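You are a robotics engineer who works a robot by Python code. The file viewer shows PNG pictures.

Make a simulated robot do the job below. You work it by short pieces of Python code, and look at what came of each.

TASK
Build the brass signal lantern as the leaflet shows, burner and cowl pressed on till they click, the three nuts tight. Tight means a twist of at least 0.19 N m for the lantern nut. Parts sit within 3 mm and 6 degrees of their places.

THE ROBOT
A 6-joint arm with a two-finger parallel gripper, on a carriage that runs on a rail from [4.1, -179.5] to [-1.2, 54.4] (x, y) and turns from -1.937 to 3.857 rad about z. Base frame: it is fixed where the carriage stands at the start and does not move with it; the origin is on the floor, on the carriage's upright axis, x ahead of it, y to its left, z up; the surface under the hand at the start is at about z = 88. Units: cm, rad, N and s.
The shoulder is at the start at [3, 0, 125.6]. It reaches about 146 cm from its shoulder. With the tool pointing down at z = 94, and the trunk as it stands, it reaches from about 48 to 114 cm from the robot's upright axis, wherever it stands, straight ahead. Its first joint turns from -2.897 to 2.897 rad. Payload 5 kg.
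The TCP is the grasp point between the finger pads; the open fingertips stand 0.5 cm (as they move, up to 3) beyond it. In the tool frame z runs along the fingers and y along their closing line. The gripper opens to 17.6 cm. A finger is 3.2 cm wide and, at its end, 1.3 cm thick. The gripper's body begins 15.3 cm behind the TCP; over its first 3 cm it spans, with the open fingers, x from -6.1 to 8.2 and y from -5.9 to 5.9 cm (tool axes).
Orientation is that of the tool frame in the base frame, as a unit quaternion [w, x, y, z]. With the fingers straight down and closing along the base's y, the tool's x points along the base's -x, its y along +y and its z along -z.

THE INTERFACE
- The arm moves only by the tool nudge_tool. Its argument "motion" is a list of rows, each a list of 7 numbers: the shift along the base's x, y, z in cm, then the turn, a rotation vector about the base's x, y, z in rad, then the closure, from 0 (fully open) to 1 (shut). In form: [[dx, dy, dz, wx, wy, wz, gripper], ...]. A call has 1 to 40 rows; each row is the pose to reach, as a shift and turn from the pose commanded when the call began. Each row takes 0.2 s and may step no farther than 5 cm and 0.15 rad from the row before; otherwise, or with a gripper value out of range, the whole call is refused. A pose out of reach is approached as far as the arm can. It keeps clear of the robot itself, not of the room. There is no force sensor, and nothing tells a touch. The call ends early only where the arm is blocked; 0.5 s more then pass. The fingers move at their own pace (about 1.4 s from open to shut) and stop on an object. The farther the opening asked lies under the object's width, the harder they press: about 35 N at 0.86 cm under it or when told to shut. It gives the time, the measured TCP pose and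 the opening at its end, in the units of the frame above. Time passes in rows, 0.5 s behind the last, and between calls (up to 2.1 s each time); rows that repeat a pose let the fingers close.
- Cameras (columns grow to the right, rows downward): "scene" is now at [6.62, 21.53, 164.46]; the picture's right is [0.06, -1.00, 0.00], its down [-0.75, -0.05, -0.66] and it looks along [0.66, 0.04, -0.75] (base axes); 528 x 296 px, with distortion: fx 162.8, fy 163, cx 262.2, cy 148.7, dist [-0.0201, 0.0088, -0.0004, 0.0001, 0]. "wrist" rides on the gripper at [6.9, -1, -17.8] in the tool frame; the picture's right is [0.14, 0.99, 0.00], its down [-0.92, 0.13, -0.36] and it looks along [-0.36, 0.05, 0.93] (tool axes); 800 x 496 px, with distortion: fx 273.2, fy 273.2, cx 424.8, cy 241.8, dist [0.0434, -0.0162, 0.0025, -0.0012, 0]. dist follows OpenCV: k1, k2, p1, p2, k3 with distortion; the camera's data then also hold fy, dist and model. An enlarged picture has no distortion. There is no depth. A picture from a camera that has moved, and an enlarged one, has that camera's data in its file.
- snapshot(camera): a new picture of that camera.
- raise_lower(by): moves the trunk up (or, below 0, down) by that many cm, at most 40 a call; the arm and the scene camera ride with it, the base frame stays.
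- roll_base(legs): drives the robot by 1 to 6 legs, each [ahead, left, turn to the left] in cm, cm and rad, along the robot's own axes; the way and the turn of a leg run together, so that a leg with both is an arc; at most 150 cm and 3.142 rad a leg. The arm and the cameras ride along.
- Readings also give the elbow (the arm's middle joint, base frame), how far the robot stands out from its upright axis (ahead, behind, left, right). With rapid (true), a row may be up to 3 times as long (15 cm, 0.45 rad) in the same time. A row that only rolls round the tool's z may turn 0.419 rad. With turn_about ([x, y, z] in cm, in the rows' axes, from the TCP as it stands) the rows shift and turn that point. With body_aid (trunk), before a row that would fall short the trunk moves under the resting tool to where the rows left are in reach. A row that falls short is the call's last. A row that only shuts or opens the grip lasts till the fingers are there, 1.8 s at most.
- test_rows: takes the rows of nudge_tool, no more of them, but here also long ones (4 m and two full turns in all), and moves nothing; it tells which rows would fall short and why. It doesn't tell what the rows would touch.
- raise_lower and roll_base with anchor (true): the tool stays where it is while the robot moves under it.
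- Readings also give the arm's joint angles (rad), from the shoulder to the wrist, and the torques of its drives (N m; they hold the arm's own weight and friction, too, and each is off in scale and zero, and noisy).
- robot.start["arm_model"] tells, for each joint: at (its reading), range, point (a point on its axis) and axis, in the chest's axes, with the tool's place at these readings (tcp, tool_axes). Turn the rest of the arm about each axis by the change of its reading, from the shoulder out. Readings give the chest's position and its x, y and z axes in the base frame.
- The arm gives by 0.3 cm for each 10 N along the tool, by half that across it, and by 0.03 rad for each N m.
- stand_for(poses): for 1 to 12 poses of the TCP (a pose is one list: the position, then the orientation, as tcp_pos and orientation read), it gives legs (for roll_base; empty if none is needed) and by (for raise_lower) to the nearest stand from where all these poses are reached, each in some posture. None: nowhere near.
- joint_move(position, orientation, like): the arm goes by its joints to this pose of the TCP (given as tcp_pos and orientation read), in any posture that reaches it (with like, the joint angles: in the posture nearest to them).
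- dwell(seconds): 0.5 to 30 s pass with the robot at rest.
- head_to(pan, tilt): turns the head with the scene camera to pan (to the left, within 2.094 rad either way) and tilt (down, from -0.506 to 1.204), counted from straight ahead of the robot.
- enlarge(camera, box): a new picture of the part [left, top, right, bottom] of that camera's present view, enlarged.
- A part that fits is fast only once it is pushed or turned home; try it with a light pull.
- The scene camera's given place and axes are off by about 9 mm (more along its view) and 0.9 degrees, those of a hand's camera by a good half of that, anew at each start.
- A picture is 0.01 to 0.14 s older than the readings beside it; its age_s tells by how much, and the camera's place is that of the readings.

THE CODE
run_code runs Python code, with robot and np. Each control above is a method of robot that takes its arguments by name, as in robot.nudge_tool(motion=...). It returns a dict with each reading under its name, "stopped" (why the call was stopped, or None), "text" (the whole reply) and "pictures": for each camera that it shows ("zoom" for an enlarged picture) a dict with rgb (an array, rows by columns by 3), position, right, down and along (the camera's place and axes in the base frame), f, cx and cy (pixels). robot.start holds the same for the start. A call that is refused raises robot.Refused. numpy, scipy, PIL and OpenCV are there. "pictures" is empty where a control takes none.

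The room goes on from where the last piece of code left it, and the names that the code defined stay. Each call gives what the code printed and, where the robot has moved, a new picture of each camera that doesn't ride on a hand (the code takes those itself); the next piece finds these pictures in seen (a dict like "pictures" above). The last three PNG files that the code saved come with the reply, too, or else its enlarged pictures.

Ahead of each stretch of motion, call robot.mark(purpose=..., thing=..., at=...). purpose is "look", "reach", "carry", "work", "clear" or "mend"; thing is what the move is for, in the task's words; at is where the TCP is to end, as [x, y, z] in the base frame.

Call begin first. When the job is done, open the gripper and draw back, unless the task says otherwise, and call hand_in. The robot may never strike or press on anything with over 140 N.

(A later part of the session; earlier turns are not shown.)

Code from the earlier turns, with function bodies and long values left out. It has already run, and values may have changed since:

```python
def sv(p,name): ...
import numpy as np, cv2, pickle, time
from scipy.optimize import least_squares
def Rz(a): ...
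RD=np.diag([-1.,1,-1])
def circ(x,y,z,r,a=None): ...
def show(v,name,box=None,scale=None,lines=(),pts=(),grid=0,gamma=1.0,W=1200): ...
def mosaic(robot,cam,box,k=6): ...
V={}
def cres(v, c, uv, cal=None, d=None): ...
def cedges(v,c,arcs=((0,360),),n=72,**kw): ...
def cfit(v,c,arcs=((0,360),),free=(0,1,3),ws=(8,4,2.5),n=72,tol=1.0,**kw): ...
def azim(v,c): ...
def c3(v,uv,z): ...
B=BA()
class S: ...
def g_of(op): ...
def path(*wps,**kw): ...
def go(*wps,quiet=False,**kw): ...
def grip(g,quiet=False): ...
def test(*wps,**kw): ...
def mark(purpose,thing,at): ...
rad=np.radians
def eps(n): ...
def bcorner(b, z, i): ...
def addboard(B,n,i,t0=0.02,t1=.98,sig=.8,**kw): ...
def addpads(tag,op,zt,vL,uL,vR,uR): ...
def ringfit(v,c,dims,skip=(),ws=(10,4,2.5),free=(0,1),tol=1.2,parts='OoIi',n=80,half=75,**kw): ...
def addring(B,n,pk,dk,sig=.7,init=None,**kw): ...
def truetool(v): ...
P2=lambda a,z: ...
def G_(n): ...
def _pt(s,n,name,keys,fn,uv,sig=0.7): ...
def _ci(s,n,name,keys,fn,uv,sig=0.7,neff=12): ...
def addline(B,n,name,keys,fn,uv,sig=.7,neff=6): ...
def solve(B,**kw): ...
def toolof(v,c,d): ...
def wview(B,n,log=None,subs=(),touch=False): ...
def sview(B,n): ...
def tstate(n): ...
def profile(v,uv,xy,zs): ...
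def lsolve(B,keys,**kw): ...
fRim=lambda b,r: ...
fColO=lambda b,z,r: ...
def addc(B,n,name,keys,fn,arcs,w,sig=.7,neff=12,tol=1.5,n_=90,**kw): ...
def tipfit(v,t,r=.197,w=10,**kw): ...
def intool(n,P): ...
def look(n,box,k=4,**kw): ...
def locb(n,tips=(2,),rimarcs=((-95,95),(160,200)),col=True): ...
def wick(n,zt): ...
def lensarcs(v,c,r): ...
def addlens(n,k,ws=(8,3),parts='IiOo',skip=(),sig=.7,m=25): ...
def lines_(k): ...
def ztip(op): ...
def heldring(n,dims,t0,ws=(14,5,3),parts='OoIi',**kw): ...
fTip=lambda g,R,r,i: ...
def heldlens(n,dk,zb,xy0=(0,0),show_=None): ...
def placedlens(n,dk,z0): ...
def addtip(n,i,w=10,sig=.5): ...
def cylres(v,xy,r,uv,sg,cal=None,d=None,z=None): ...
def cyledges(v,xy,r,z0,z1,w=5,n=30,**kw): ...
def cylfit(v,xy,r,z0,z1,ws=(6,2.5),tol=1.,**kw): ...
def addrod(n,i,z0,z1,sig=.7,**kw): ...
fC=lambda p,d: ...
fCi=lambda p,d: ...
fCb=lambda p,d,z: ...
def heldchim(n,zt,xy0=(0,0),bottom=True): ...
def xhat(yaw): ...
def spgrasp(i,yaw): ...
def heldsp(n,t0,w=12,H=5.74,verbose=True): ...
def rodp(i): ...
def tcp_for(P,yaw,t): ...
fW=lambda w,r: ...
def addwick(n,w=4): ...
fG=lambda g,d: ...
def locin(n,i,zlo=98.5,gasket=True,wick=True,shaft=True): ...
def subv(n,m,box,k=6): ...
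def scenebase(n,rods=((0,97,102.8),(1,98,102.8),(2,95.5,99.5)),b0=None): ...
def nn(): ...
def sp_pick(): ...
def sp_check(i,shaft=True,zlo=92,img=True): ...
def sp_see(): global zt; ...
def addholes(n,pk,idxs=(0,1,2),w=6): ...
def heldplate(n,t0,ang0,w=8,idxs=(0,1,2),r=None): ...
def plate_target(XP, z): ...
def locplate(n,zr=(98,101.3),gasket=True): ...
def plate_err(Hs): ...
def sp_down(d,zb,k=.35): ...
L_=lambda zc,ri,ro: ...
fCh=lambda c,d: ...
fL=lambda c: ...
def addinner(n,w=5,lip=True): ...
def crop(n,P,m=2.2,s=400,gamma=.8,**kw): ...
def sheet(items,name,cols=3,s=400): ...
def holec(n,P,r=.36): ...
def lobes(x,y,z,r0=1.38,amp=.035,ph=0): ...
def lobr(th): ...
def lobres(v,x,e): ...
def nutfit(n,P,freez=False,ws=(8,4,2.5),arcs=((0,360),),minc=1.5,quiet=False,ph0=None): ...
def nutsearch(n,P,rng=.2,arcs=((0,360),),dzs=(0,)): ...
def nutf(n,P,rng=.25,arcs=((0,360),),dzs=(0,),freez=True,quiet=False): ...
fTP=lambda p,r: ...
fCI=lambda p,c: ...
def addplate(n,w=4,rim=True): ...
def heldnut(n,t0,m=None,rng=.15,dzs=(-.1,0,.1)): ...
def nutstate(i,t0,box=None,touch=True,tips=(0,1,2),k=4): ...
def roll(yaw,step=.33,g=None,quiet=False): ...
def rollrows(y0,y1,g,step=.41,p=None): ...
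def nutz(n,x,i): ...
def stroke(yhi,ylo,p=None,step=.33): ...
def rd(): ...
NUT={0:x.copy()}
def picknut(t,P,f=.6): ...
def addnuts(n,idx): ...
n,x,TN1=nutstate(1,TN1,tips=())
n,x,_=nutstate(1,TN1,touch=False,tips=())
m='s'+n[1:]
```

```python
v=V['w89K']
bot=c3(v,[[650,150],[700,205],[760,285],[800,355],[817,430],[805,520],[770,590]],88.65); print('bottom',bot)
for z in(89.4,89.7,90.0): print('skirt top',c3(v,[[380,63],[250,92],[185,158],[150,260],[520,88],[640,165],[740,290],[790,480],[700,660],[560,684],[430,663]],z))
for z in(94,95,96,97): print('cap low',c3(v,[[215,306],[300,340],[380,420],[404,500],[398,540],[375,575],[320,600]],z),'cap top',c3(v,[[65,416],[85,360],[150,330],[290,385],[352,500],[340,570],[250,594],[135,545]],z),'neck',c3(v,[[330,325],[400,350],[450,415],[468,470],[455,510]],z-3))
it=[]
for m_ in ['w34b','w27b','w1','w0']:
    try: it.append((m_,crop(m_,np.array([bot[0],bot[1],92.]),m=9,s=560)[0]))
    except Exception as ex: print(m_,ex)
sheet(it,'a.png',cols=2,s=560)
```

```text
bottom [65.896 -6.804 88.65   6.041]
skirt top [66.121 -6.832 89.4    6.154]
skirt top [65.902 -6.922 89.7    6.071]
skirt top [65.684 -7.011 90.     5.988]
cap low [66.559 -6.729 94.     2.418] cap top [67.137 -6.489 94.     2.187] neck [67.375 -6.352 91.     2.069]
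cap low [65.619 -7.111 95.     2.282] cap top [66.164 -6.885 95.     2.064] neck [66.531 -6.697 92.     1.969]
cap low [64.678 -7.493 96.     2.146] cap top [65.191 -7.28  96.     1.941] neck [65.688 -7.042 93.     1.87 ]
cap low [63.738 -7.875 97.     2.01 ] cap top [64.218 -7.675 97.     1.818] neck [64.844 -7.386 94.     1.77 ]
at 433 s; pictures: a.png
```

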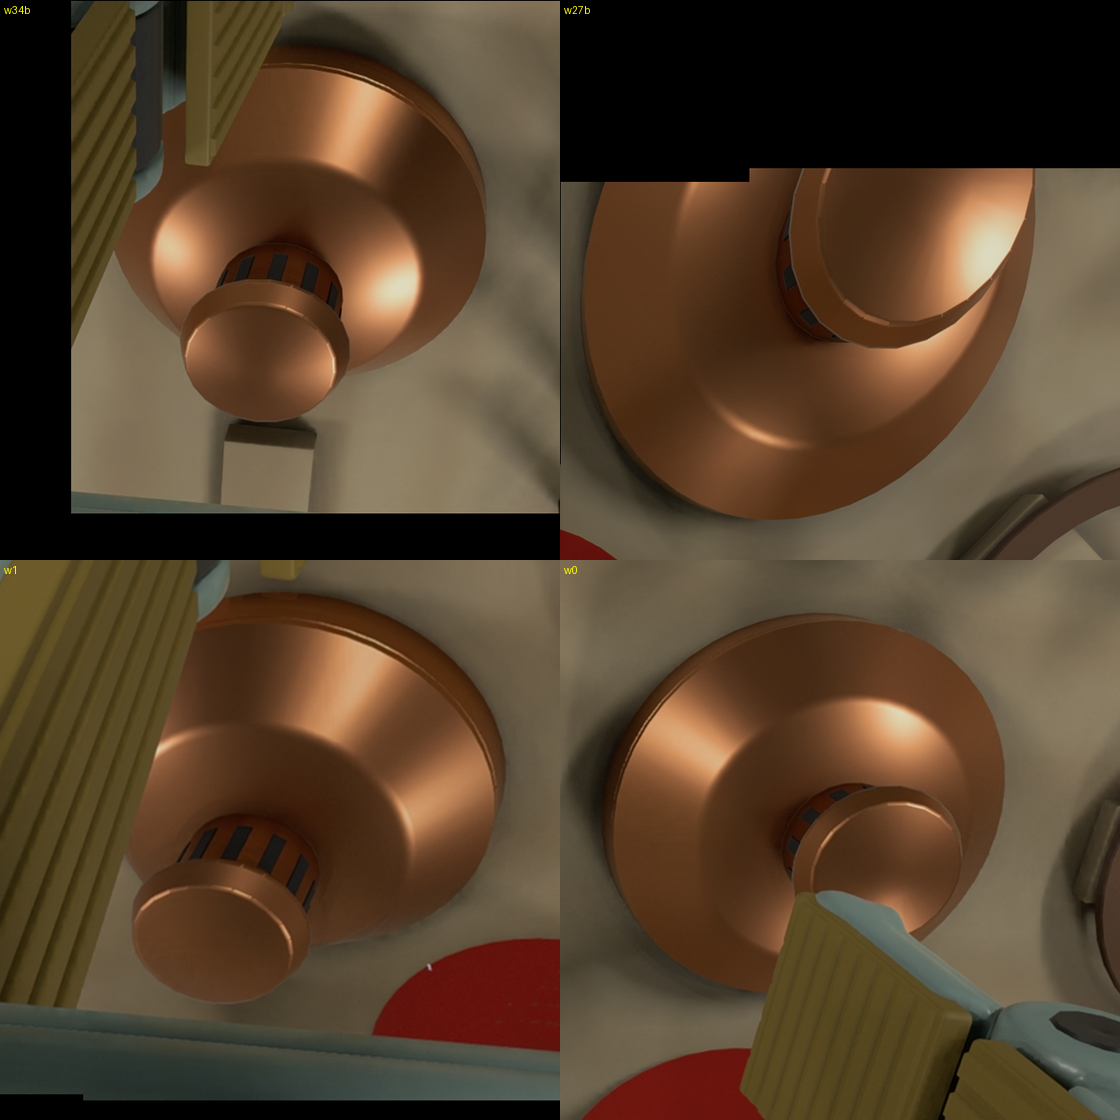

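```python
B.par('K',[65.87,-6.9]); B.par('kb',[88.65,6.03]); B.par('ks',[89.75,6.05]); B.par('kl',[94.72,2.31]); B.par('kt',[95.3,2.02]); B.par('kn',[92.8,1.9])
B.add('prior:kb',['kb','zboard'],lambda k,z:(k[:1]-z)/.02)
fK=lambda p,k:[p[0],p[1],k[0],k[1]]
def addcowl(n,parts,w=6,pk='K'):
    v=V[n];a=azim(v,B.p[pk])
    for k,arcs in parts.items(): addc(B,n,k,[pk,k],fK,[(a+x,a+y) for x,y in arcs],w,sig=.8,neff=8,tol=1.3,n_=120,minc=2)
PK={'w89K':dict(kb=[(-55,55)],ks=[(80,135),(-135,-80)],kl=[(-70,70)],kt=[(110,250)],kn=[(-60,60)]),
    'w34b':dict(kb=[(-50,10)],ks=[(-120,-75)],kl=[(-70,70)],kt=[(110,250)],kn=[(-60,60)]),
    'w1':dict(kb=[(-55,15)],ks=[(-130,-85)],kl=[(-70,70)],kt=[(110,250)],kn=[(-60,60)]),
    'w0':dict(kb=[(-30,40)],ks=[(-150,-80)],kl=[(-70,20)],kt=[(-180,-110)],kn=[(-60,30)]),
    'w27b':dict(ks=[(70,140)],kl=[(0,80)],kn=[(0,60)])}
for w in(8,3):
    for m_,pp in PK.items(): addcowl(m_,pp,w)
    lsolve(B,['K','kb','ks','kl','kt','kn'])
B.pr('K','kb','ks','kl','kt','kn')
it=[]
for m_ in ['w89K','w34b','w1','w0']:
    it.append((m_,crop(m_,np.r_[B.p['K'],92.],m=9 if m_!='w89K' else 11,s=560,lines=[circ(*fK(B.p['K'],B.p[k])) for k in('kb','ks','kl','kt','kn')])[0]))
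sheet(it,'a.png',cols=2,s=560)
```

```text
w89K kb: 35/35 shift [-0.163 -0.178 -0.12 ]
  w89K ks: 35/35 shift [ 0.089 -0.074 -0.055]
  w89K kl: 39/45 shift [ 0.004 -0.113  0.002]
  w89K kt: 37/40 shift [ 0.085 -0.11  -0.052]
  w89K kn: 31/38 shift [-0.054 -0.166 -0.039]
  w34b kb: 17/18 shift [-0.092 -0.021 -0.013]
  w34b ks: 15/15 shift [-0.029  0.127 -0.001]
  w34b kl: 34/45 shift [-0.113  0.036 -0.015]
  w34b kt: 46/46 shift [-0.106  0.087  0.001]
  w34b kn: 32/38 shift [-0.136 -0.168 -0.139]
  w1 kb: 12/12 shift [ 0.09  -0.307  0.002]
  w1 ks: 10/13 shift [ 0.084 -0.595  0.001]
  w1 kl: 10/22 shift [ 0.102 -0.409  0.012]
  w1 kt: 16/21 shift [ 0.117 -0.523 -0.006]
  w1 kn: 13/20 shift [ 0.092 -0.141  0.027]
  w0 kb: 18/18 shift [-0.085 -0.056 -0.016]
  w0 ks: 23/23 shift [ 0.012 -0.064 -0.023]
  w0 kl: 28/30 shift [-0.094 -0.114 -0.04 ]
  w0 kt: 12/21 shift [-0.189 -0.091  0.013]
  w0 kn: 20/30 shift [-0.168 -0.171 -0.156]
  w27b ks: 10/10 shift [-0.32  -0.177 -0.001]
  w27b kl: 5/10 shift [-0.024  0.069  0.001]
w27b kn too few 4
  w89K kb: 36/36 shift [-0.053 -0.021 -0.025]
  w89K ks: 36/36 shift [-0.031 -0.011  0.006]
  w89K kl: 41/41 shift [-0.027 -0.014 -0.   ]
  w89K kt: 31/37 shift [ 0.019  0.008 -0.028]
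  w89K kn: 36/36 shift [ 0.012 -0.016  0.019]
  w34b kb: 19/19 shift [ 0.01   0.019 -0.007]
  w34b ks: 15/15 shift [ 0.007  0.025 -0.   ]
  w34b kl: 41/42 shift [ 0.014  0.01  -0.016]
  w34b kt: 46/46 shift [ 0.022  0.087 -0.022]
  w34b kn: 33/34 shift [ 0.012 -0.036 -0.036]
  w1 kb: 23/23 shift [ 0.033 -0.1    0.001]
  w1 ks: 15/15 shift [ 0.068 -0.085 -0.001]
  w1 kl: 15/18 shift [ 0.052 -0.066 -0.019]
  w1 kt: 16/19 shift [ 0.056 -0.096  0.016]
  w1 kn: 13/18 shift [ 0.059 -0.117  0.003]
  w0 kb: 22/22 shift [ 0.013 -0.001 -0.006]
  w0 ks: 23/23 shift [0.019 0.003 0.002]
  w0 kl: 27/29 shift [ 0.006 -0.046 -0.029]
  w0 kt: 18/21 shift [-0.03  -0.027  0.025]
  w0 kn: 25/29 shift [ 0.006  0.007 -0.011]
  w27b ks: 23/23 shift [-0.014 -0.01   0.009]
  w27b kl: 24/25 shift [-0.02  -0.031  0.013]
  w27b kn: 18/20 shift [ 0.137  0.023 -0.135]
K [65.707 -7.084] +- [0.002 0.002]
kb [88.726  5.905] +- [0.016 0.008]
ks [90.14   5.882] +- [0.016 0.007]
kl [94.924  2.283] +- [0.011 0.006]
kt [95.502  2.015] +- [0.013 0.011]
kn [92.888  1.804] +- [0.016 0.009]
at 433 s; pictures: a.png
```

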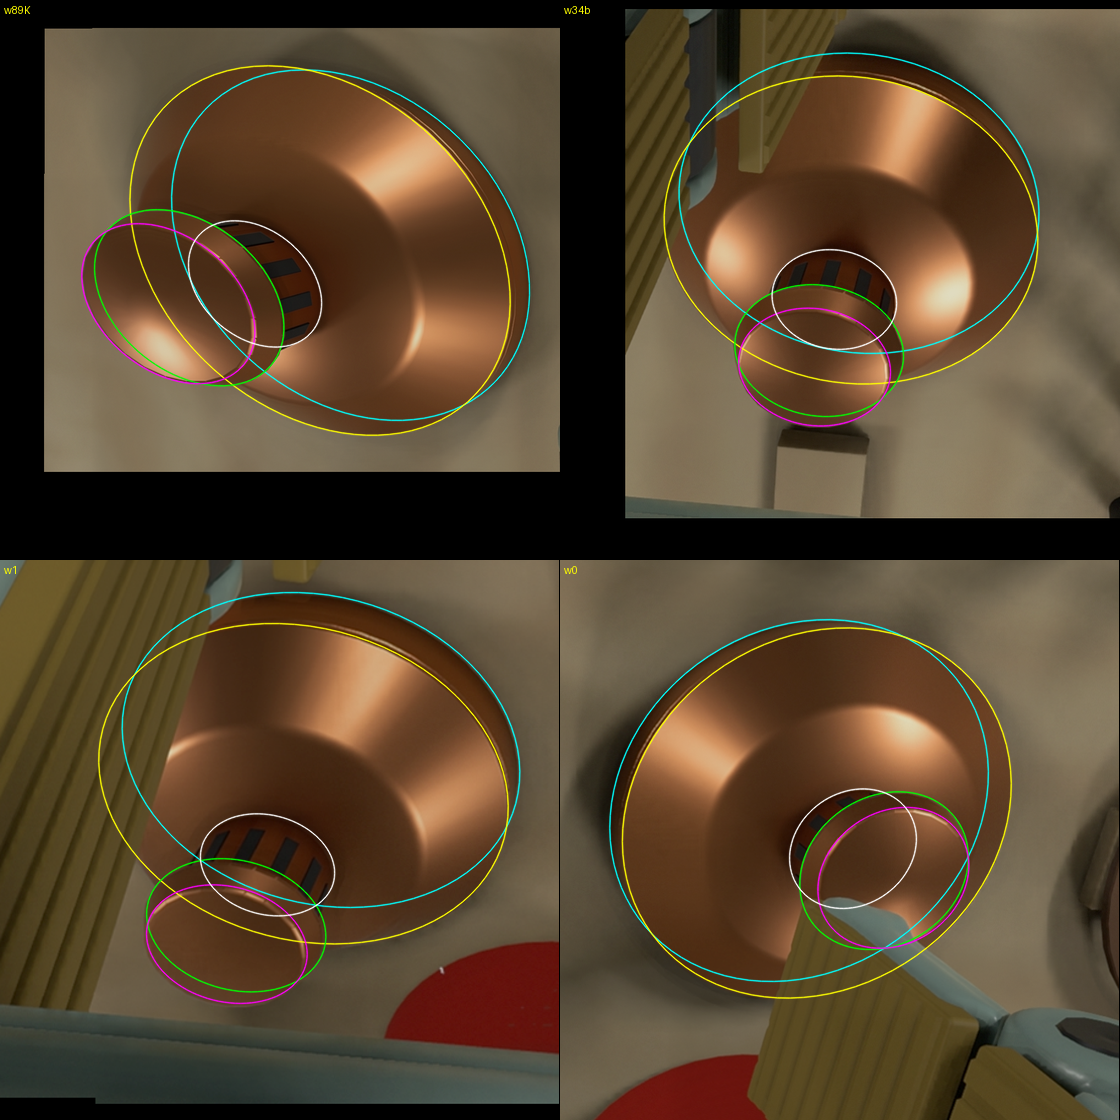

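```python
K=B.p['K'].copy(); yawK=rad(-28.3); hov=np.r_[K,96.9]
wp=[dict(p=S.p+[0,0,4.3],b=3,v=14),dict(p=[K[0]-.3,K[1]+12,106.5],yaw=yawK,g=g_of(6.4),b=8),dict(p=hov+[0,0,4],b=2.5),dict(p=hov,v=8)]
A=path(*wp); print(A[[1,2,3,4,5,6,7,8,-7,-6,-5,-4,-3,-2,-1]]); test(*wp)
```

```text
[[ 62.666  70.496 108.927  -0.314   0.761]
 [ 62.714  69.359 110.426  -0.317   0.761]
 [ 62.805  67.171 110.438  -0.323   0.637]
 [ 62.948  63.761 110.222  -0.333   0.637]
 [ 63.128  59.445 109.949  -0.345   0.637]
 [ 63.309  55.107 109.675  -0.356   0.637]
 [ 63.491  50.769 109.401  -0.368   0.637]
 [ 63.672  46.43  109.126  -0.38    0.637]
 [ 65.436   3.195 105.37   -0.492   0.637]
 [ 65.551  -0.858 103.804  -0.494   0.637]
 [ 65.633  -4.128 102.279  -0.494   0.637]
 [ 65.686  -6.228 101.104  -0.494   0.637]
 [ 65.707  -7.076  99.164  -0.494   0.637]
 [ 65.707  -7.084  97.585  -0.494   0.637]
 [ 65.707  -7.084  96.9    -0.494   0.637]]
25 rows: every row is in reach
at 433 s; pictures: scene
```

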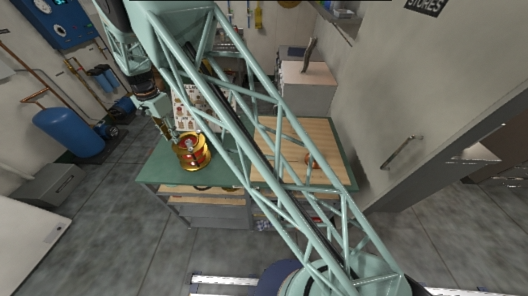

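```python
mark('reach','cowl',[K[0],K[1],96.25])
go(*wp); sv(S.w,'w.png')
n=nn(); look(n,[325,130,510,300],k=4); print(n); tstate(n)
def cowlfit(n,c0,w=6,freez=False,parts=None):
    """c0: centre of the skirt's bottom (world). fits the place of an upright cowl"""
    v=V[n]; c=np.array(c0,float); z0=B.p['kb'][0]; a=azim(v,c)
    parts=parts or dict(ks=[(-50,50),(150,210)],kl=[(-60,60)],kt=[(125,235)])
    C=lambda c,k:[c[0],c[1],c[2]+B.p[k][0]-z0,B.p[k][1]]
    for ww in(w,3,2):
        E={k:cedges(v,C(c,k),[(a+x,a+y) for x,y in arcs],160,w=ww,minc=1.5) for k,arcs in parts.items()}
        def f(y): return np.r_[np.concatenate([cres(v,C(y,k),e) for k,e in E.items() if len(e)]),(y[2]-c0[2])/(1 if freez else 1e-3)]
        c=least_squares(f,c,loss='cauchy',f_scale=.7).x
    print(n,'cowl',c,{k:(len(e),round(float(np.median(cres(v,C(c,k),e))),2)) for k,e in E.items() if len(e)},'in tool',intool(n,c))
    return c,[circ(*C(c,k)) for k in('ks','kl','kt')],np.concatenate(list(E.values()))
c,L,e=cowlfit(n,np.r_[K,B.p['kb'][0]]); cowlfit(n,c,freez=True)
show(V[n],'a.png',lines=L,pts=[e])
```

```text
t=438.1 cmd=[65.707 -7.084 96.9  ] yaw=-28.3 meas=[65.618 -7.124 96.924] err=[-0.089 -0.04   0.024] rot_err(mrad)=[ 3.8 -0.5  3.3] tcp=[65.71, -7.03, 96.82] open=6.4 stopped=None
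   q=[0.113, 0.675, 0.0, 2.15, 0.009, 0.318, 0.368] tq=[-0.52, -52.5, 1.9, -8.41, 0.13, -0.05, -0.02] chest=125.61
w108
w108 true [65.68  -7.074 96.87 ] true-cmd [-0.027  0.01  -0.03 ] rot mrad [ 3.1 -0.7  4. ] | read-cmd [ 0.003  0.054 -0.08 ]
w108 cowl [65.729 -7.12  88.726] {'ks': (65, 0.64), 'kl': (53, 0.09), 'kt': (33, 0.4)} in tool [-0.072 -0.042  8.144]
w108 cowl [65.715 -7.113 88.814] {'ks': (68, -0.15), 'kl': (53, 0.28), 'kt': (40, 0.47)} in tool [-0.056 -0.042  8.056]
at 438 s; pictures: scene, w.png, a.png
```

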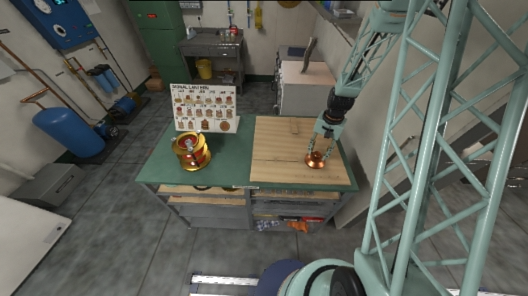

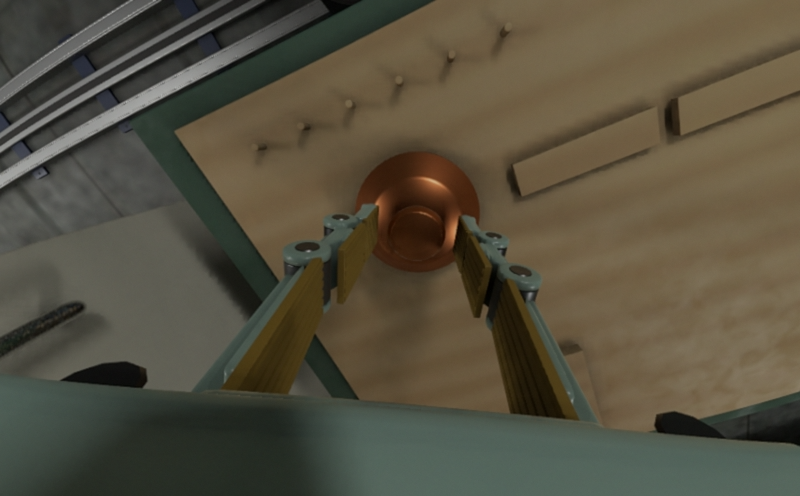

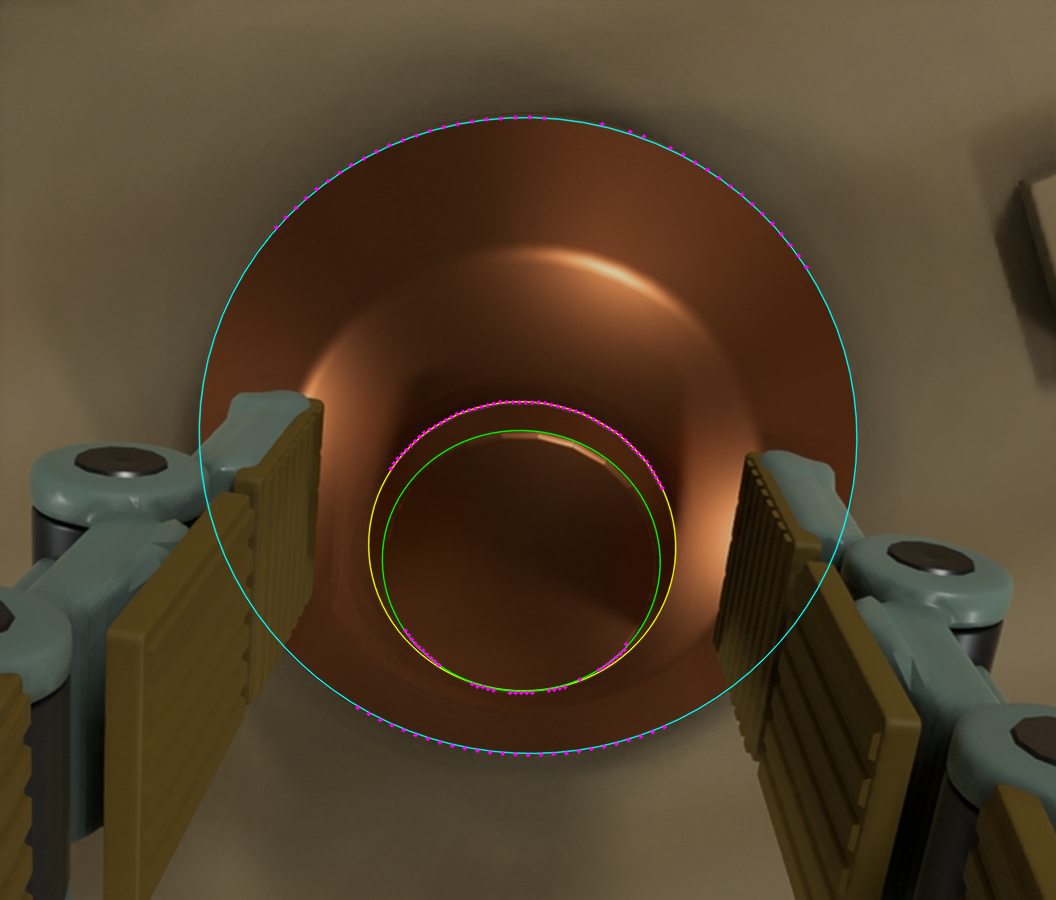

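```python
R=Rz(S.yaw)@RD; p=S.p+R@np.array([-.03,-.015,.7])
go(dict(p=p,v=4),quiet=True); grip(g_of(3.3))
n=nn(); look(n,[325,130,510,300],k=4); print(n); tstate(n)
c,L,e=cowlfit(n,c); c2,_,_=cowlfit(n,c,freez=True); TK=intool(n,c)
show(V[n],'a.png',lines=L,pts=[e])
```

```text
t=439.7 cmd=[65.726 -7.111 96.2  ] yaw=-28.3 meas=[65.635 -7.231 96.356] err=[-0.091 -0.119  0.156] rot_err(mrad)=[ 2.1 -1.6  2.4] tcp=[65.57, -7.1, 96.2] open=4.48 stopped=None
   q=[0.115, 0.684, 0.0, 2.152, 0.007, 0.305, 0.37] tq=[-0.38, -52.19, 2.45, -9.03, 0.22, -0.29, -0.04] chest=125.61
w109
w109 true [65.62  -7.143 96.253] true-cmd [-0.106 -0.032  0.053] rot mrad [ 2.2 -1.6  3.6] | read-cmd [-0.156  0.011  0.   ]
w109 cowl [65.659 -7.177 88.726] {'ks': (62, 0.79), 'kl': (52, 0.11), 'kt': (36, 0.85)} in tool [-0.048 -0.031  7.527]
w109 cowl [65.642 -7.167 88.82 ] {'ks': (67, -0.15), 'kl': (52, 0.15), 'kt': (42, 0.32)} in tool [-0.028 -0.03   7.432]
at 440 s; pictures: scene, a.png
```

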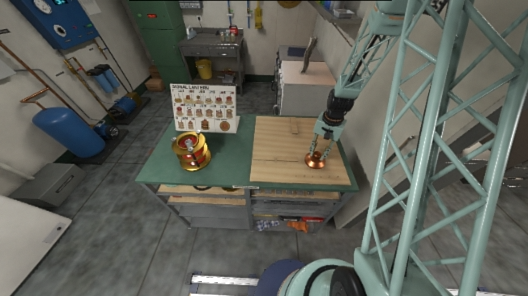

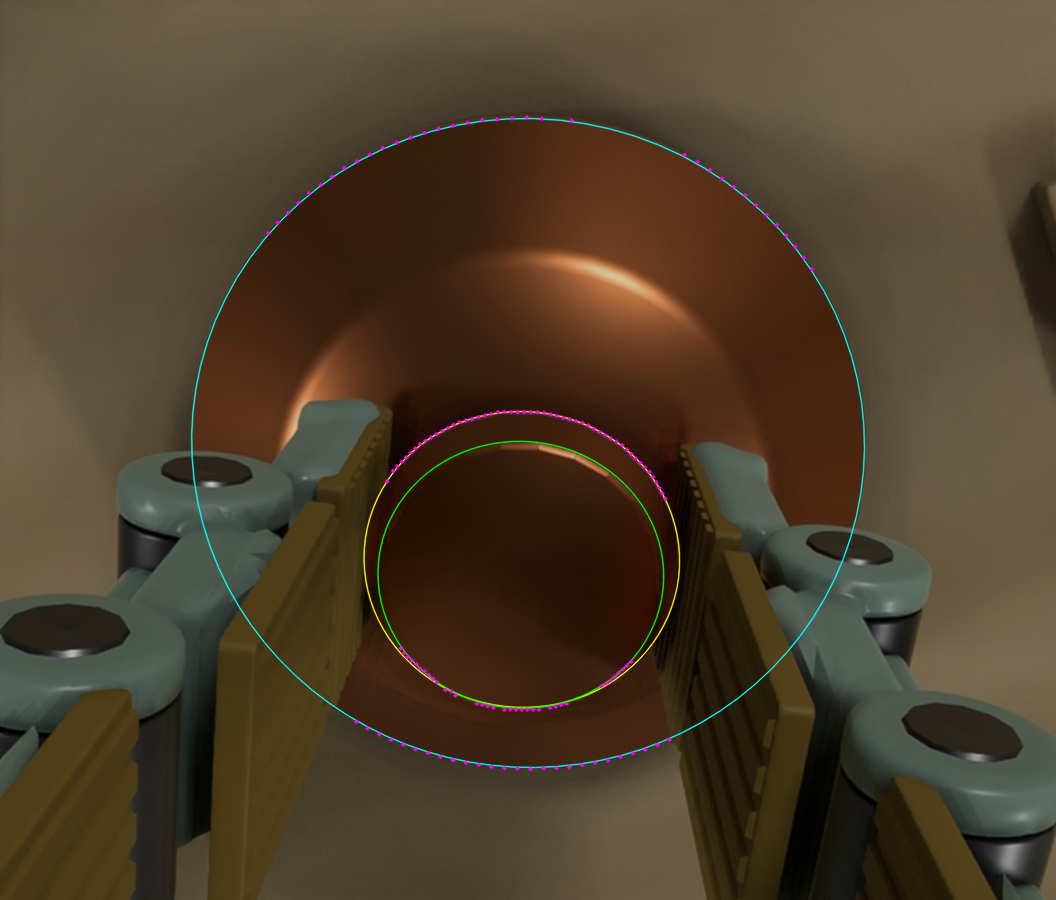

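```python
TK=np.array([-.04,-.03,7.5]); TPc=B.p['TP'].copy()
tg=tcp_for([TPc[0]-.02,TPc[1]-.02,104.75],S.yaw,TK); print(tg)
wp=[dict(p=S.p+[0,0,5],v=14,b=4),dict(p=[tg[0]+.8,tg[1]-24,114.5],b=10),dict(p=tg+[0,0,2.3],b=2.2),dict(p=tg,v=7)]
test(*wp); print(path(*wp)[-10:])
mark('carry','cowl',[tg[0],tg[1],109.6])
go(*wp); sv(S.w,'w.png')
n=nn(); look(n,[305,100,530,320],k=4); print(n); tstate(n)
show(V[n],'a.png',gamma=.8)
```

```text
[ 62.926  63.181 112.25 ]
23 rows: every row is in reach
[[ 63.831  37.105 113.473  -0.494   0.813]
 [ 63.666  41.42  114.086  -0.494   0.813]
 [ 63.509  45.764 114.433  -0.494   0.813]
 [ 63.361  50.122 114.523  -0.494   0.813]
 [ 63.216  54.482 114.532  -0.494   0.813]
 [ 63.081  58.536 114.54   -0.494   0.813]
 [ 62.989  61.29  114.546  -0.494   0.813]
 [ 62.937  62.849 114.303  -0.494   0.813]
 [ 62.926  63.181 112.938  -0.494   0.813]
 [ 62.926  63.181 112.25   -0.494   0.813]]
t=444.9 cmd=[ 62.926  63.181 112.25 ] yaw=-28.3 meas=[ 62.869  63.205 112.209] err=[-0.057  0.024 -0.041] rot_err(mrad)=[ 2.2 -0.6  3.1] tcp=[63.04, 63.19, 112.12] open=4.48 stopped=None
   q=[-0.812, 0.738, 0.0, 1.489, 0.002, 0.913, 1.302] tq=[-0.14, -65.09, 1.94, -18.59, 0.3, -0.04, -0.12] chest=125.61
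w110
w110 true [ 62.972  63.197 112.175] true-cmd [ 0.046  0.016 -0.075] rot mrad [ 2.5 -2.   3.8] | read-cmd [ 0.114  0.009 -0.13 ]
at 445 s; pictures: scene, w.png, a.png
```

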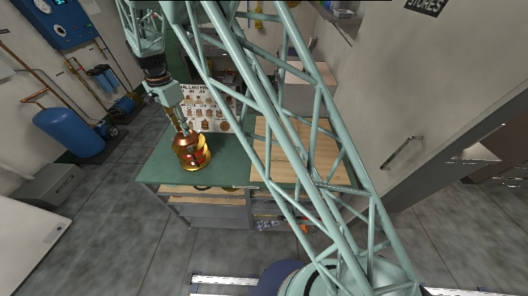

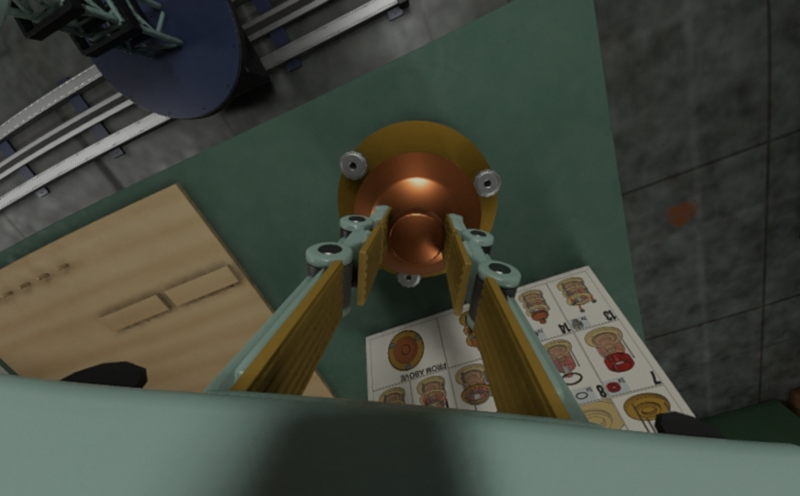

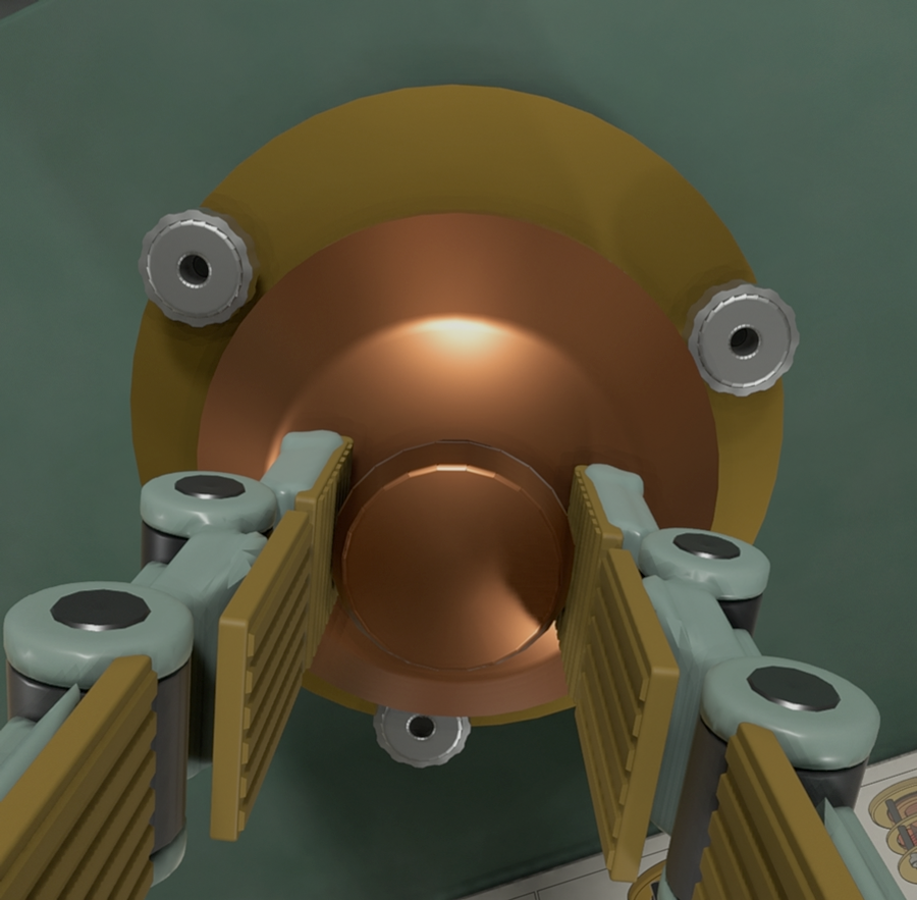

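```python
def loctop(n):
    v=V[n];a=azim(v,B.p['TP'])
    addnuts(n,(1,2)); lsolve(B,['d:'+n])
    addc(B,n,'TPo',['TP','rTP'],fTP,[(a-48,a+48),(a+72,a+100),(a-100,a-72)],4,sig=.7,neff=14,tol=1.3,n_=200,minc=2); lsolve(B,['d:'+n]); B.rep(2.5,n+'|'); return tstate(n)
def cowl2(n,t0,w=10):
    """skirt and cap fitted separately, in the tool frame"""
    v=V[n];p,R=truetool(v); c0=p+R@t0; z0=B.p['kb'][0]; a=azim(v,c0); out={}; E=[]
    for k,arcs,free in(('ks',[(-48,48),(68,85),(-85,-68),(160,200)],(0,1,3)),('kl',[(-60,60)],(0,1))):
        c,e,rms=cfit(v,[c0[0],c0[1],c0[2]+B.p[k][0]-z0,B.p[k][1]],[(a+x,a+y) for x,y in arcs],free=free,ws=(w,4,2.5),n=160,minc=1.5)
        print('  ',k,c,len(e),round(rms,2),'in tool',R.T@(c[:3]-p)); out[k]=c; E.append(e)
    return out,np.concatenate(E)
o0,_=cowl2('w109',TK)
p,R=loctop(n); o,e=cowl2(n,TK)
print('skirt - plate centre',o['ks'][:2]-B.p['TP'][:2],' - rods centre',o['ks'][:2]-B.p['base'][:2],'tilt',(o['ks'][:2]-o['kl'][:2])/4.8)
show(V[n],'a.png',pts=[e]+eps(n),gamma=.8)
```

```text
ks [65.661 -7.175 90.167  5.896] 64 0.24 in tool [-0.049 -0.025  6.086]
   kl [65.651 -7.175 94.951  2.283] 52 0.34 in tool [-0.042 -0.017  1.301]
w110 nut [ 62.653  70.436 104.12 ] phase 11.85 223 / 226 0.13
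    nut 1 shift [-0.023 -0.096]
w110 nut [ 56.606  59.194 104.12 ] phase 5.61 240 / 240 0.13
    nut 2 shift [ 0.004 -0.055]
  w110 TPo: 82/83 shift [-0.016  0.006 -0.001]
w110 true [ 62.976  63.266 112.235] true-cmd [ 0.05   0.085 -0.015] rot mrad [ 3.  -2.6  3.7] | read-cmd [ 0.114  0.009 -0.13 ]
   ks [ 63.023  63.239 106.149   5.9  ] 65 0.25 in tool [-0.049 -0.025  6.086]
   kl [ 62.999  63.236 110.934   2.283] 33 0.42 in tool [-0.033 -0.02   1.301]
skirt - plate centre [0.056 0.084]  - rods centre [0.127 0.102] tilt [0.005 0.001]
at 445 s; pictures: a.png
```

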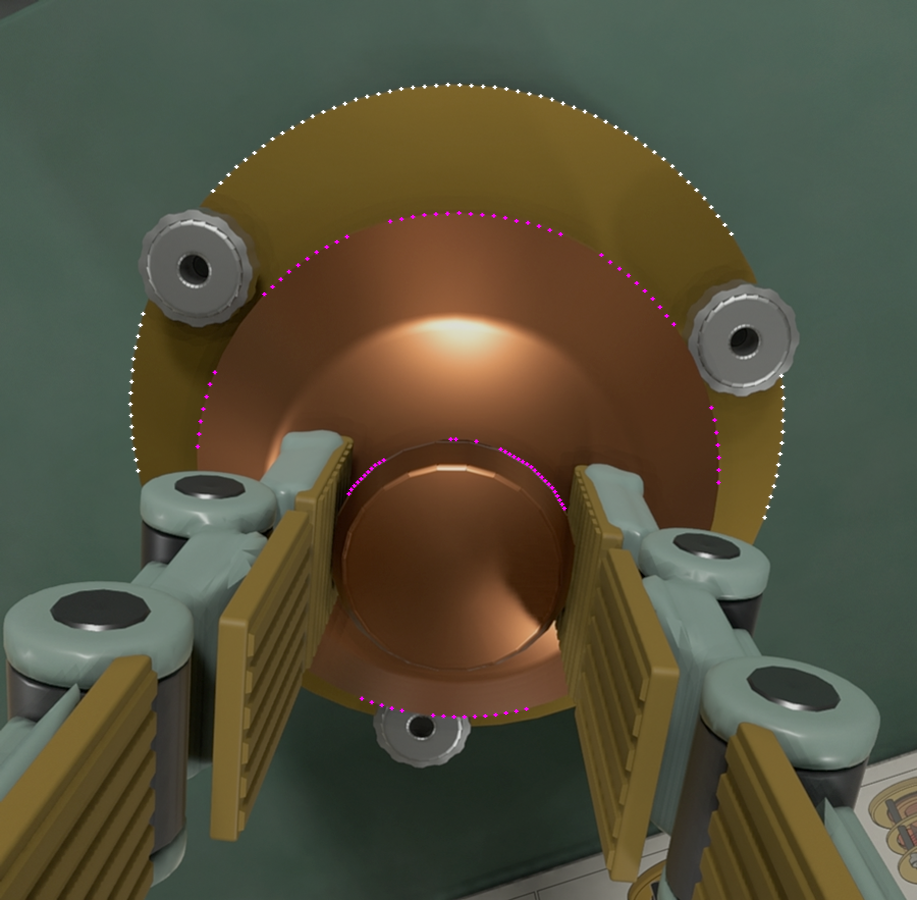

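```python
go(dict(p=S.p+[-.045,-.055,-.3],v=2,b=.15),dict(p=np.r_[S.p[:2]+[-.045,-.055],111.05],v=2))
n=nn(); look(n,[305,100,530,320],k=4,touch=True); print(n)
p,R=loctop(n); o,e=cowl2(n,TK)
print('skirt - plate centre',o['ks'][:2]-B.p['TP'][:2],' - rods centre',o['ks'][:2]-B.p['base'][:2],'tilt',(o['ks'][:2]-o['kl'][:2])/4.8)
m='s'+n[1:]; V[m]=mosaic(robot,'scene',[150,115,238,164],k=6); sview(B,m); show(V[m],'a.png',box=[80,20,480,330],W=1100)
```

```text
t=446.1 cmd=[ 62.881  63.126 111.05 ] yaw=-28.3 meas=[ 62.796  63.124 111.017] err=[-0.085 -0.002 -0.033] rot_err(mrad)=[ 1.8 -1.6  2.5] tcp=[62.82, 63.19, 110.86] open=4.48 stopped=None
   q=[-0.813, 0.745, 0.0, 1.501, 0.002, 0.892, 1.304] tq=[0.04, -65.26, 1.76, -18.0, 0.22, 0.09, -0.03] chest=125.61
w111
w111 nut [ 62.686  70.511 104.12 ] phase 11.85 240 / 240 0.18
    nut 1 shift [ 0.009 -0.021]
w111 nut [ 56.64  59.29 104.12] phase 5.59 240 / 240 0.22
    nut 2 shift [0.039 0.041]
  w111 TPo: 81/82 shift [-0.014  0.007 -0.001]
w111 true [ 62.783  63.161 111.018] true-cmd [-0.098  0.035 -0.032] rot mrad [ 1.3 -2.1  3.7] | read-cmd [-0.061  0.064 -0.19 ]
   ks [ 62.826  63.124 104.932   5.902] 62 0.31 in tool [-0.048 -0.026  6.086]
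   kl [ 62.805  63.129 109.717   2.283] 32 0.43 in tool [-0.033 -0.02   1.301]
skirt - plate centre [-0.141 -0.032]  - rods centre [-0.07  -0.013] tilt [ 0.004 -0.001]
at 446 s; pictures: scene, a.png
```

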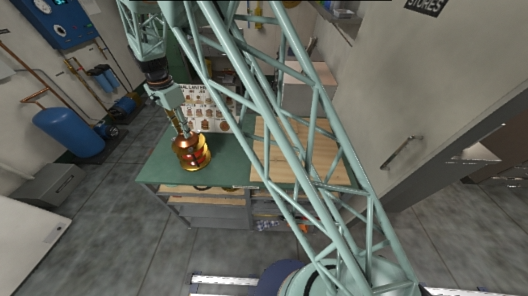

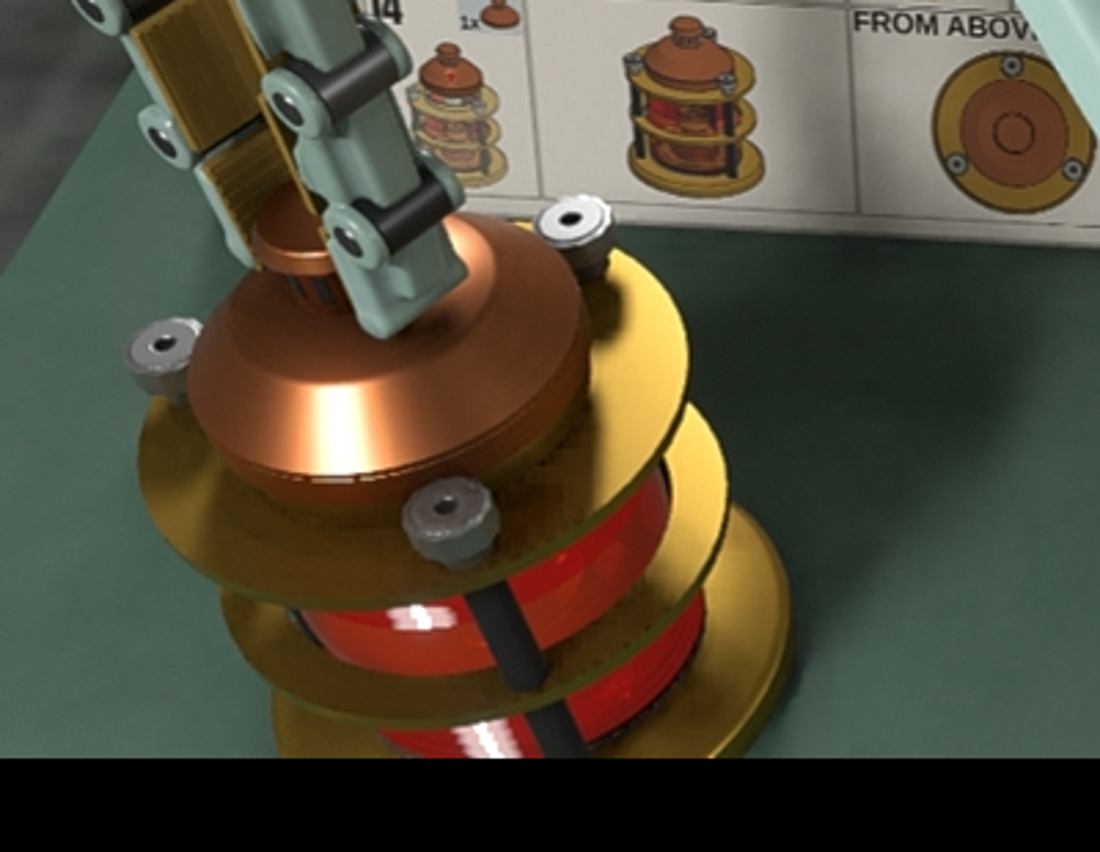

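```python
def cowlstate(t0,pic=True):
    n=nn(); look(n,[305,95,535,325],k=4,touch=True); print(n)
    p,R=loctop(n); o,e=cowl2(n,t0); v=V[n]
    # height from the skirt's apparent radius (5.90)
    oc=v.pose()[0]; s=5.9/o['ks'][3]; cs=oc+(o['ks'][:3]-oc)*s
    print('skirt by scale',cs,'in tool',R.T@(cs-p),'bottom over plate',round(cs[2]-1.49-B.p['TP'][2],3),'off centre',cs[:2]-B.p['TP'][:2],'tilt',(o['ks'][:2]-o['kl'][:2])/4.8)
    if pic:
        m='s'+n[1:]; V[m]=mosaic(robot,'scene',[150,120,238,169],k=6); sview(B,m); show(V[m],'a.png',box=[80,20,480,298],W=1100)
    return n
go(dict(p=S.p+[.08,.02,-.15],v=1.5,b=.08),dict(p=np.r_[S.p[:2]+[.08,.02],109.58],v=1.5))
n=cowlstate(TK)
```

```text
t=447.6 cmd=[ 62.961  63.146 109.58 ] yaw=-28.3 meas=[ 62.899  63.162 109.664] err=[-0.062  0.016  0.084] rot_err(mrad)=[ 3.1 -1.7  3.2] tcp=[62.95, 63.12, 109.65] open=4.48 stopped=None
   q=[-0.812, 0.759, 0.0, 1.506, 0.002, 0.874, 1.302] tq=[0.54, -64.84, 2.61, -17.6, 0.36, 0.04, -0.07] chest=125.61
w112
w112 nut [ 62.7    70.432 104.12 ] phase 11.88 240 / 240 0.09
    nut 1 shift [ 0.024 -0.1  ]
w112 nut [ 56.639  59.169 104.12 ] phase 5.6 240 / 240 0.08
    nut 2 shift [ 0.037 -0.079]
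  w112 TPo: 80/80 shift [-0.011  0.006  0.007]
w112 true [ 62.906  63.213 109.669] true-cmd [-0.055  0.067  0.089] rot mrad [ 2.3 -2.5  3.7] | read-cmd [-0.011 -0.026  0.07 ]
   ks [ 62.952  63.182 103.583   5.903] 69 0.37 in tool [-0.048 -0.026  6.086]
   kl [ 62.93   63.181 108.367   2.283] 31 0.43 in tool [-0.034 -0.021  1.301]
skirt by scale [ 62.949  63.183 103.594] in tool [-0.044 -0.026  6.075] bottom over plate 0.1 off centre [-0.018  0.028] tilt [0.004 0.   ]
at 448 s; pictures: scene, a.png
```

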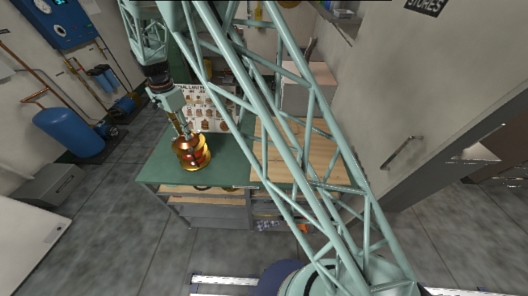

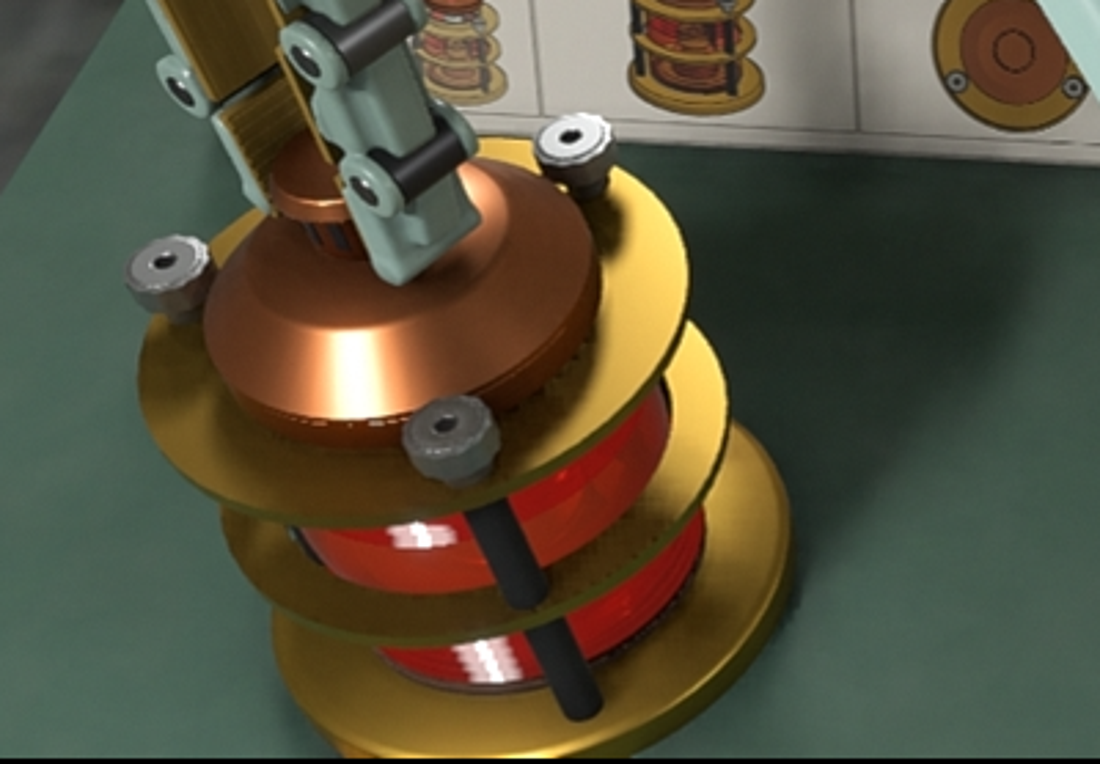

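```python
mark('work','cowl',[S.p[0],S.p[1],108.7])
go(dict(p=np.r_[S.p[:2],108.7],v=1.5))
n=cowlstate(TK)
```

```text
t=448.5 cmd=[ 62.961  63.146 108.7  ] yaw=-28.3 meas=[ 62.832  63.14  109.569] err=[-0.129 -0.006  0.869] rot_err(mrad)=[ 2.6 -0.9  2.6] tcp=[63.03, 63.25, 109.58] open=4.48 stopped=None
   q=[-0.812, 0.763, 0.0, 1.504, 0.002, 0.873, 1.302] tq=[0.87, -51.12, 1.98, -12.45, 0.12, -0.39, -0.05] chest=125.63
w113
w113 nut [ 62.715  70.553 104.12 ] phase 11.89 240 / 240 0.13
    nut 1 shift [0.039 0.021]
w113 nut [ 56.647  59.275 104.12 ] phase 5.6 240 / 240 0.09
    nut 2 shift [0.045 0.027]
  w113 TPo: 81/82 shift [-0.008  0.006  0.011]
w113 true [ 62.93   63.187 109.559] true-cmd [-0.031  0.04   0.859] rot mrad [ 2.4 -2.6  3.5] | read-cmd [0.069 0.104 0.88 ]
   ks [ 62.972  63.15  103.473   5.903] 66 0.34 in tool [-0.047 -0.033  6.086]
   kl [ 62.952  63.155 108.257   2.283] 31 0.42 in tool [-0.033 -0.021  1.301]
skirt by scale [ 62.968  63.151 103.486] in tool [-0.043 -0.033  6.073] bottom over plate -0.008 off centre [ 0.001 -0.004] tilt [ 0.004 -0.001]
at 449 s; pictures: scene, a.png
```

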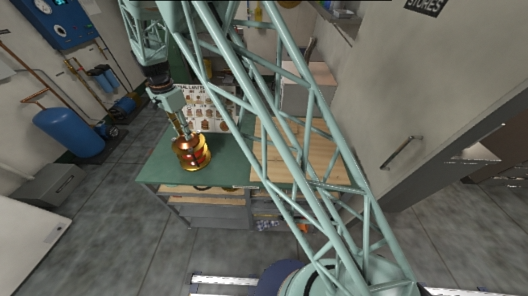

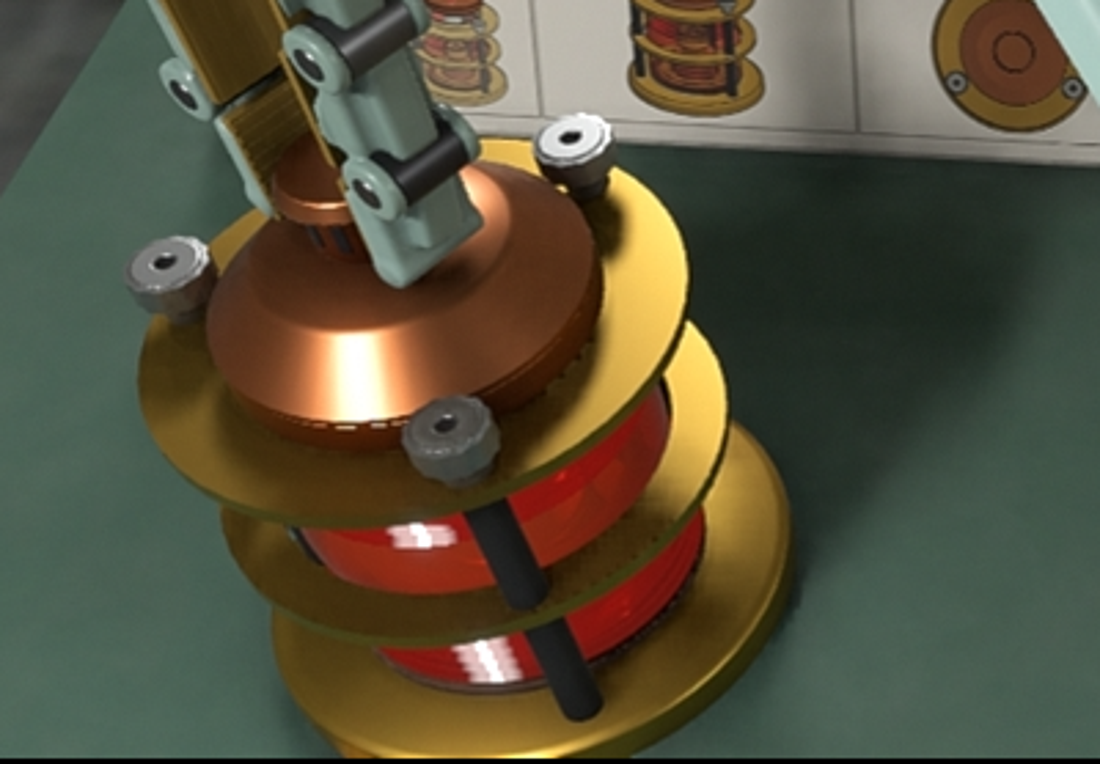

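```python
mark('work','cowl',[S.p[0],S.p[1],109.95])
go(dict(p=np.r_[S.p[:2],109.95],v=2))
n=cowlstate(TK)
```

```text
t=449.8 cmd=[ 62.961  63.146 109.95 ] yaw=-28.3 meas=[ 62.966  63.055 110.005] err=[ 0.004 -0.091  0.055] rot_err(mrad)=[1.6 0.2 3.1] tcp=[62.93, 63.13, 109.95] open=4.48 stopped=None
   q=[-0.812, 0.756, 0.0, 1.504, 0.002, 0.88, 1.302] tq=[0.63, -66.66, 1.85, -17.9, 0.25, 0.04, 0.0] chest=125.61
w114
w114 nut [ 62.679  70.439 104.12 ] phase 11.88 240 / 240 0.08
    nut 1 shift [ 0.003 -0.093]
w114 nut [ 56.616  59.172 104.12 ] phase 5.63 240 / 240 0.08
    nut 2 shift [ 0.015 -0.077]
  w114 TPo: 80/81 shift [-0.013  0.006  0.007]
w114 true [ 62.949  63.179 109.979] true-cmd [-0.012  0.033  0.029] rot mrad [ 1.9 -1.6  3.7] | read-cmd [-0.031 -0.016  0.   ]
   ks [ 62.983  63.14  103.893   5.9  ] 64 0.31 in tool [-0.045 -0.033  6.086]
   kl [ 62.969  63.148 108.678   2.283] 33 0.45 in tool [-0.032 -0.021  1.301]
skirt by scale [ 62.983  63.14  103.895] in tool [-0.045 -0.033  6.085] bottom over plate 0.401 off centre [ 0.015 -0.015] tilt [ 0.003 -0.002]
at 450 s; pictures: scene, a.png
```

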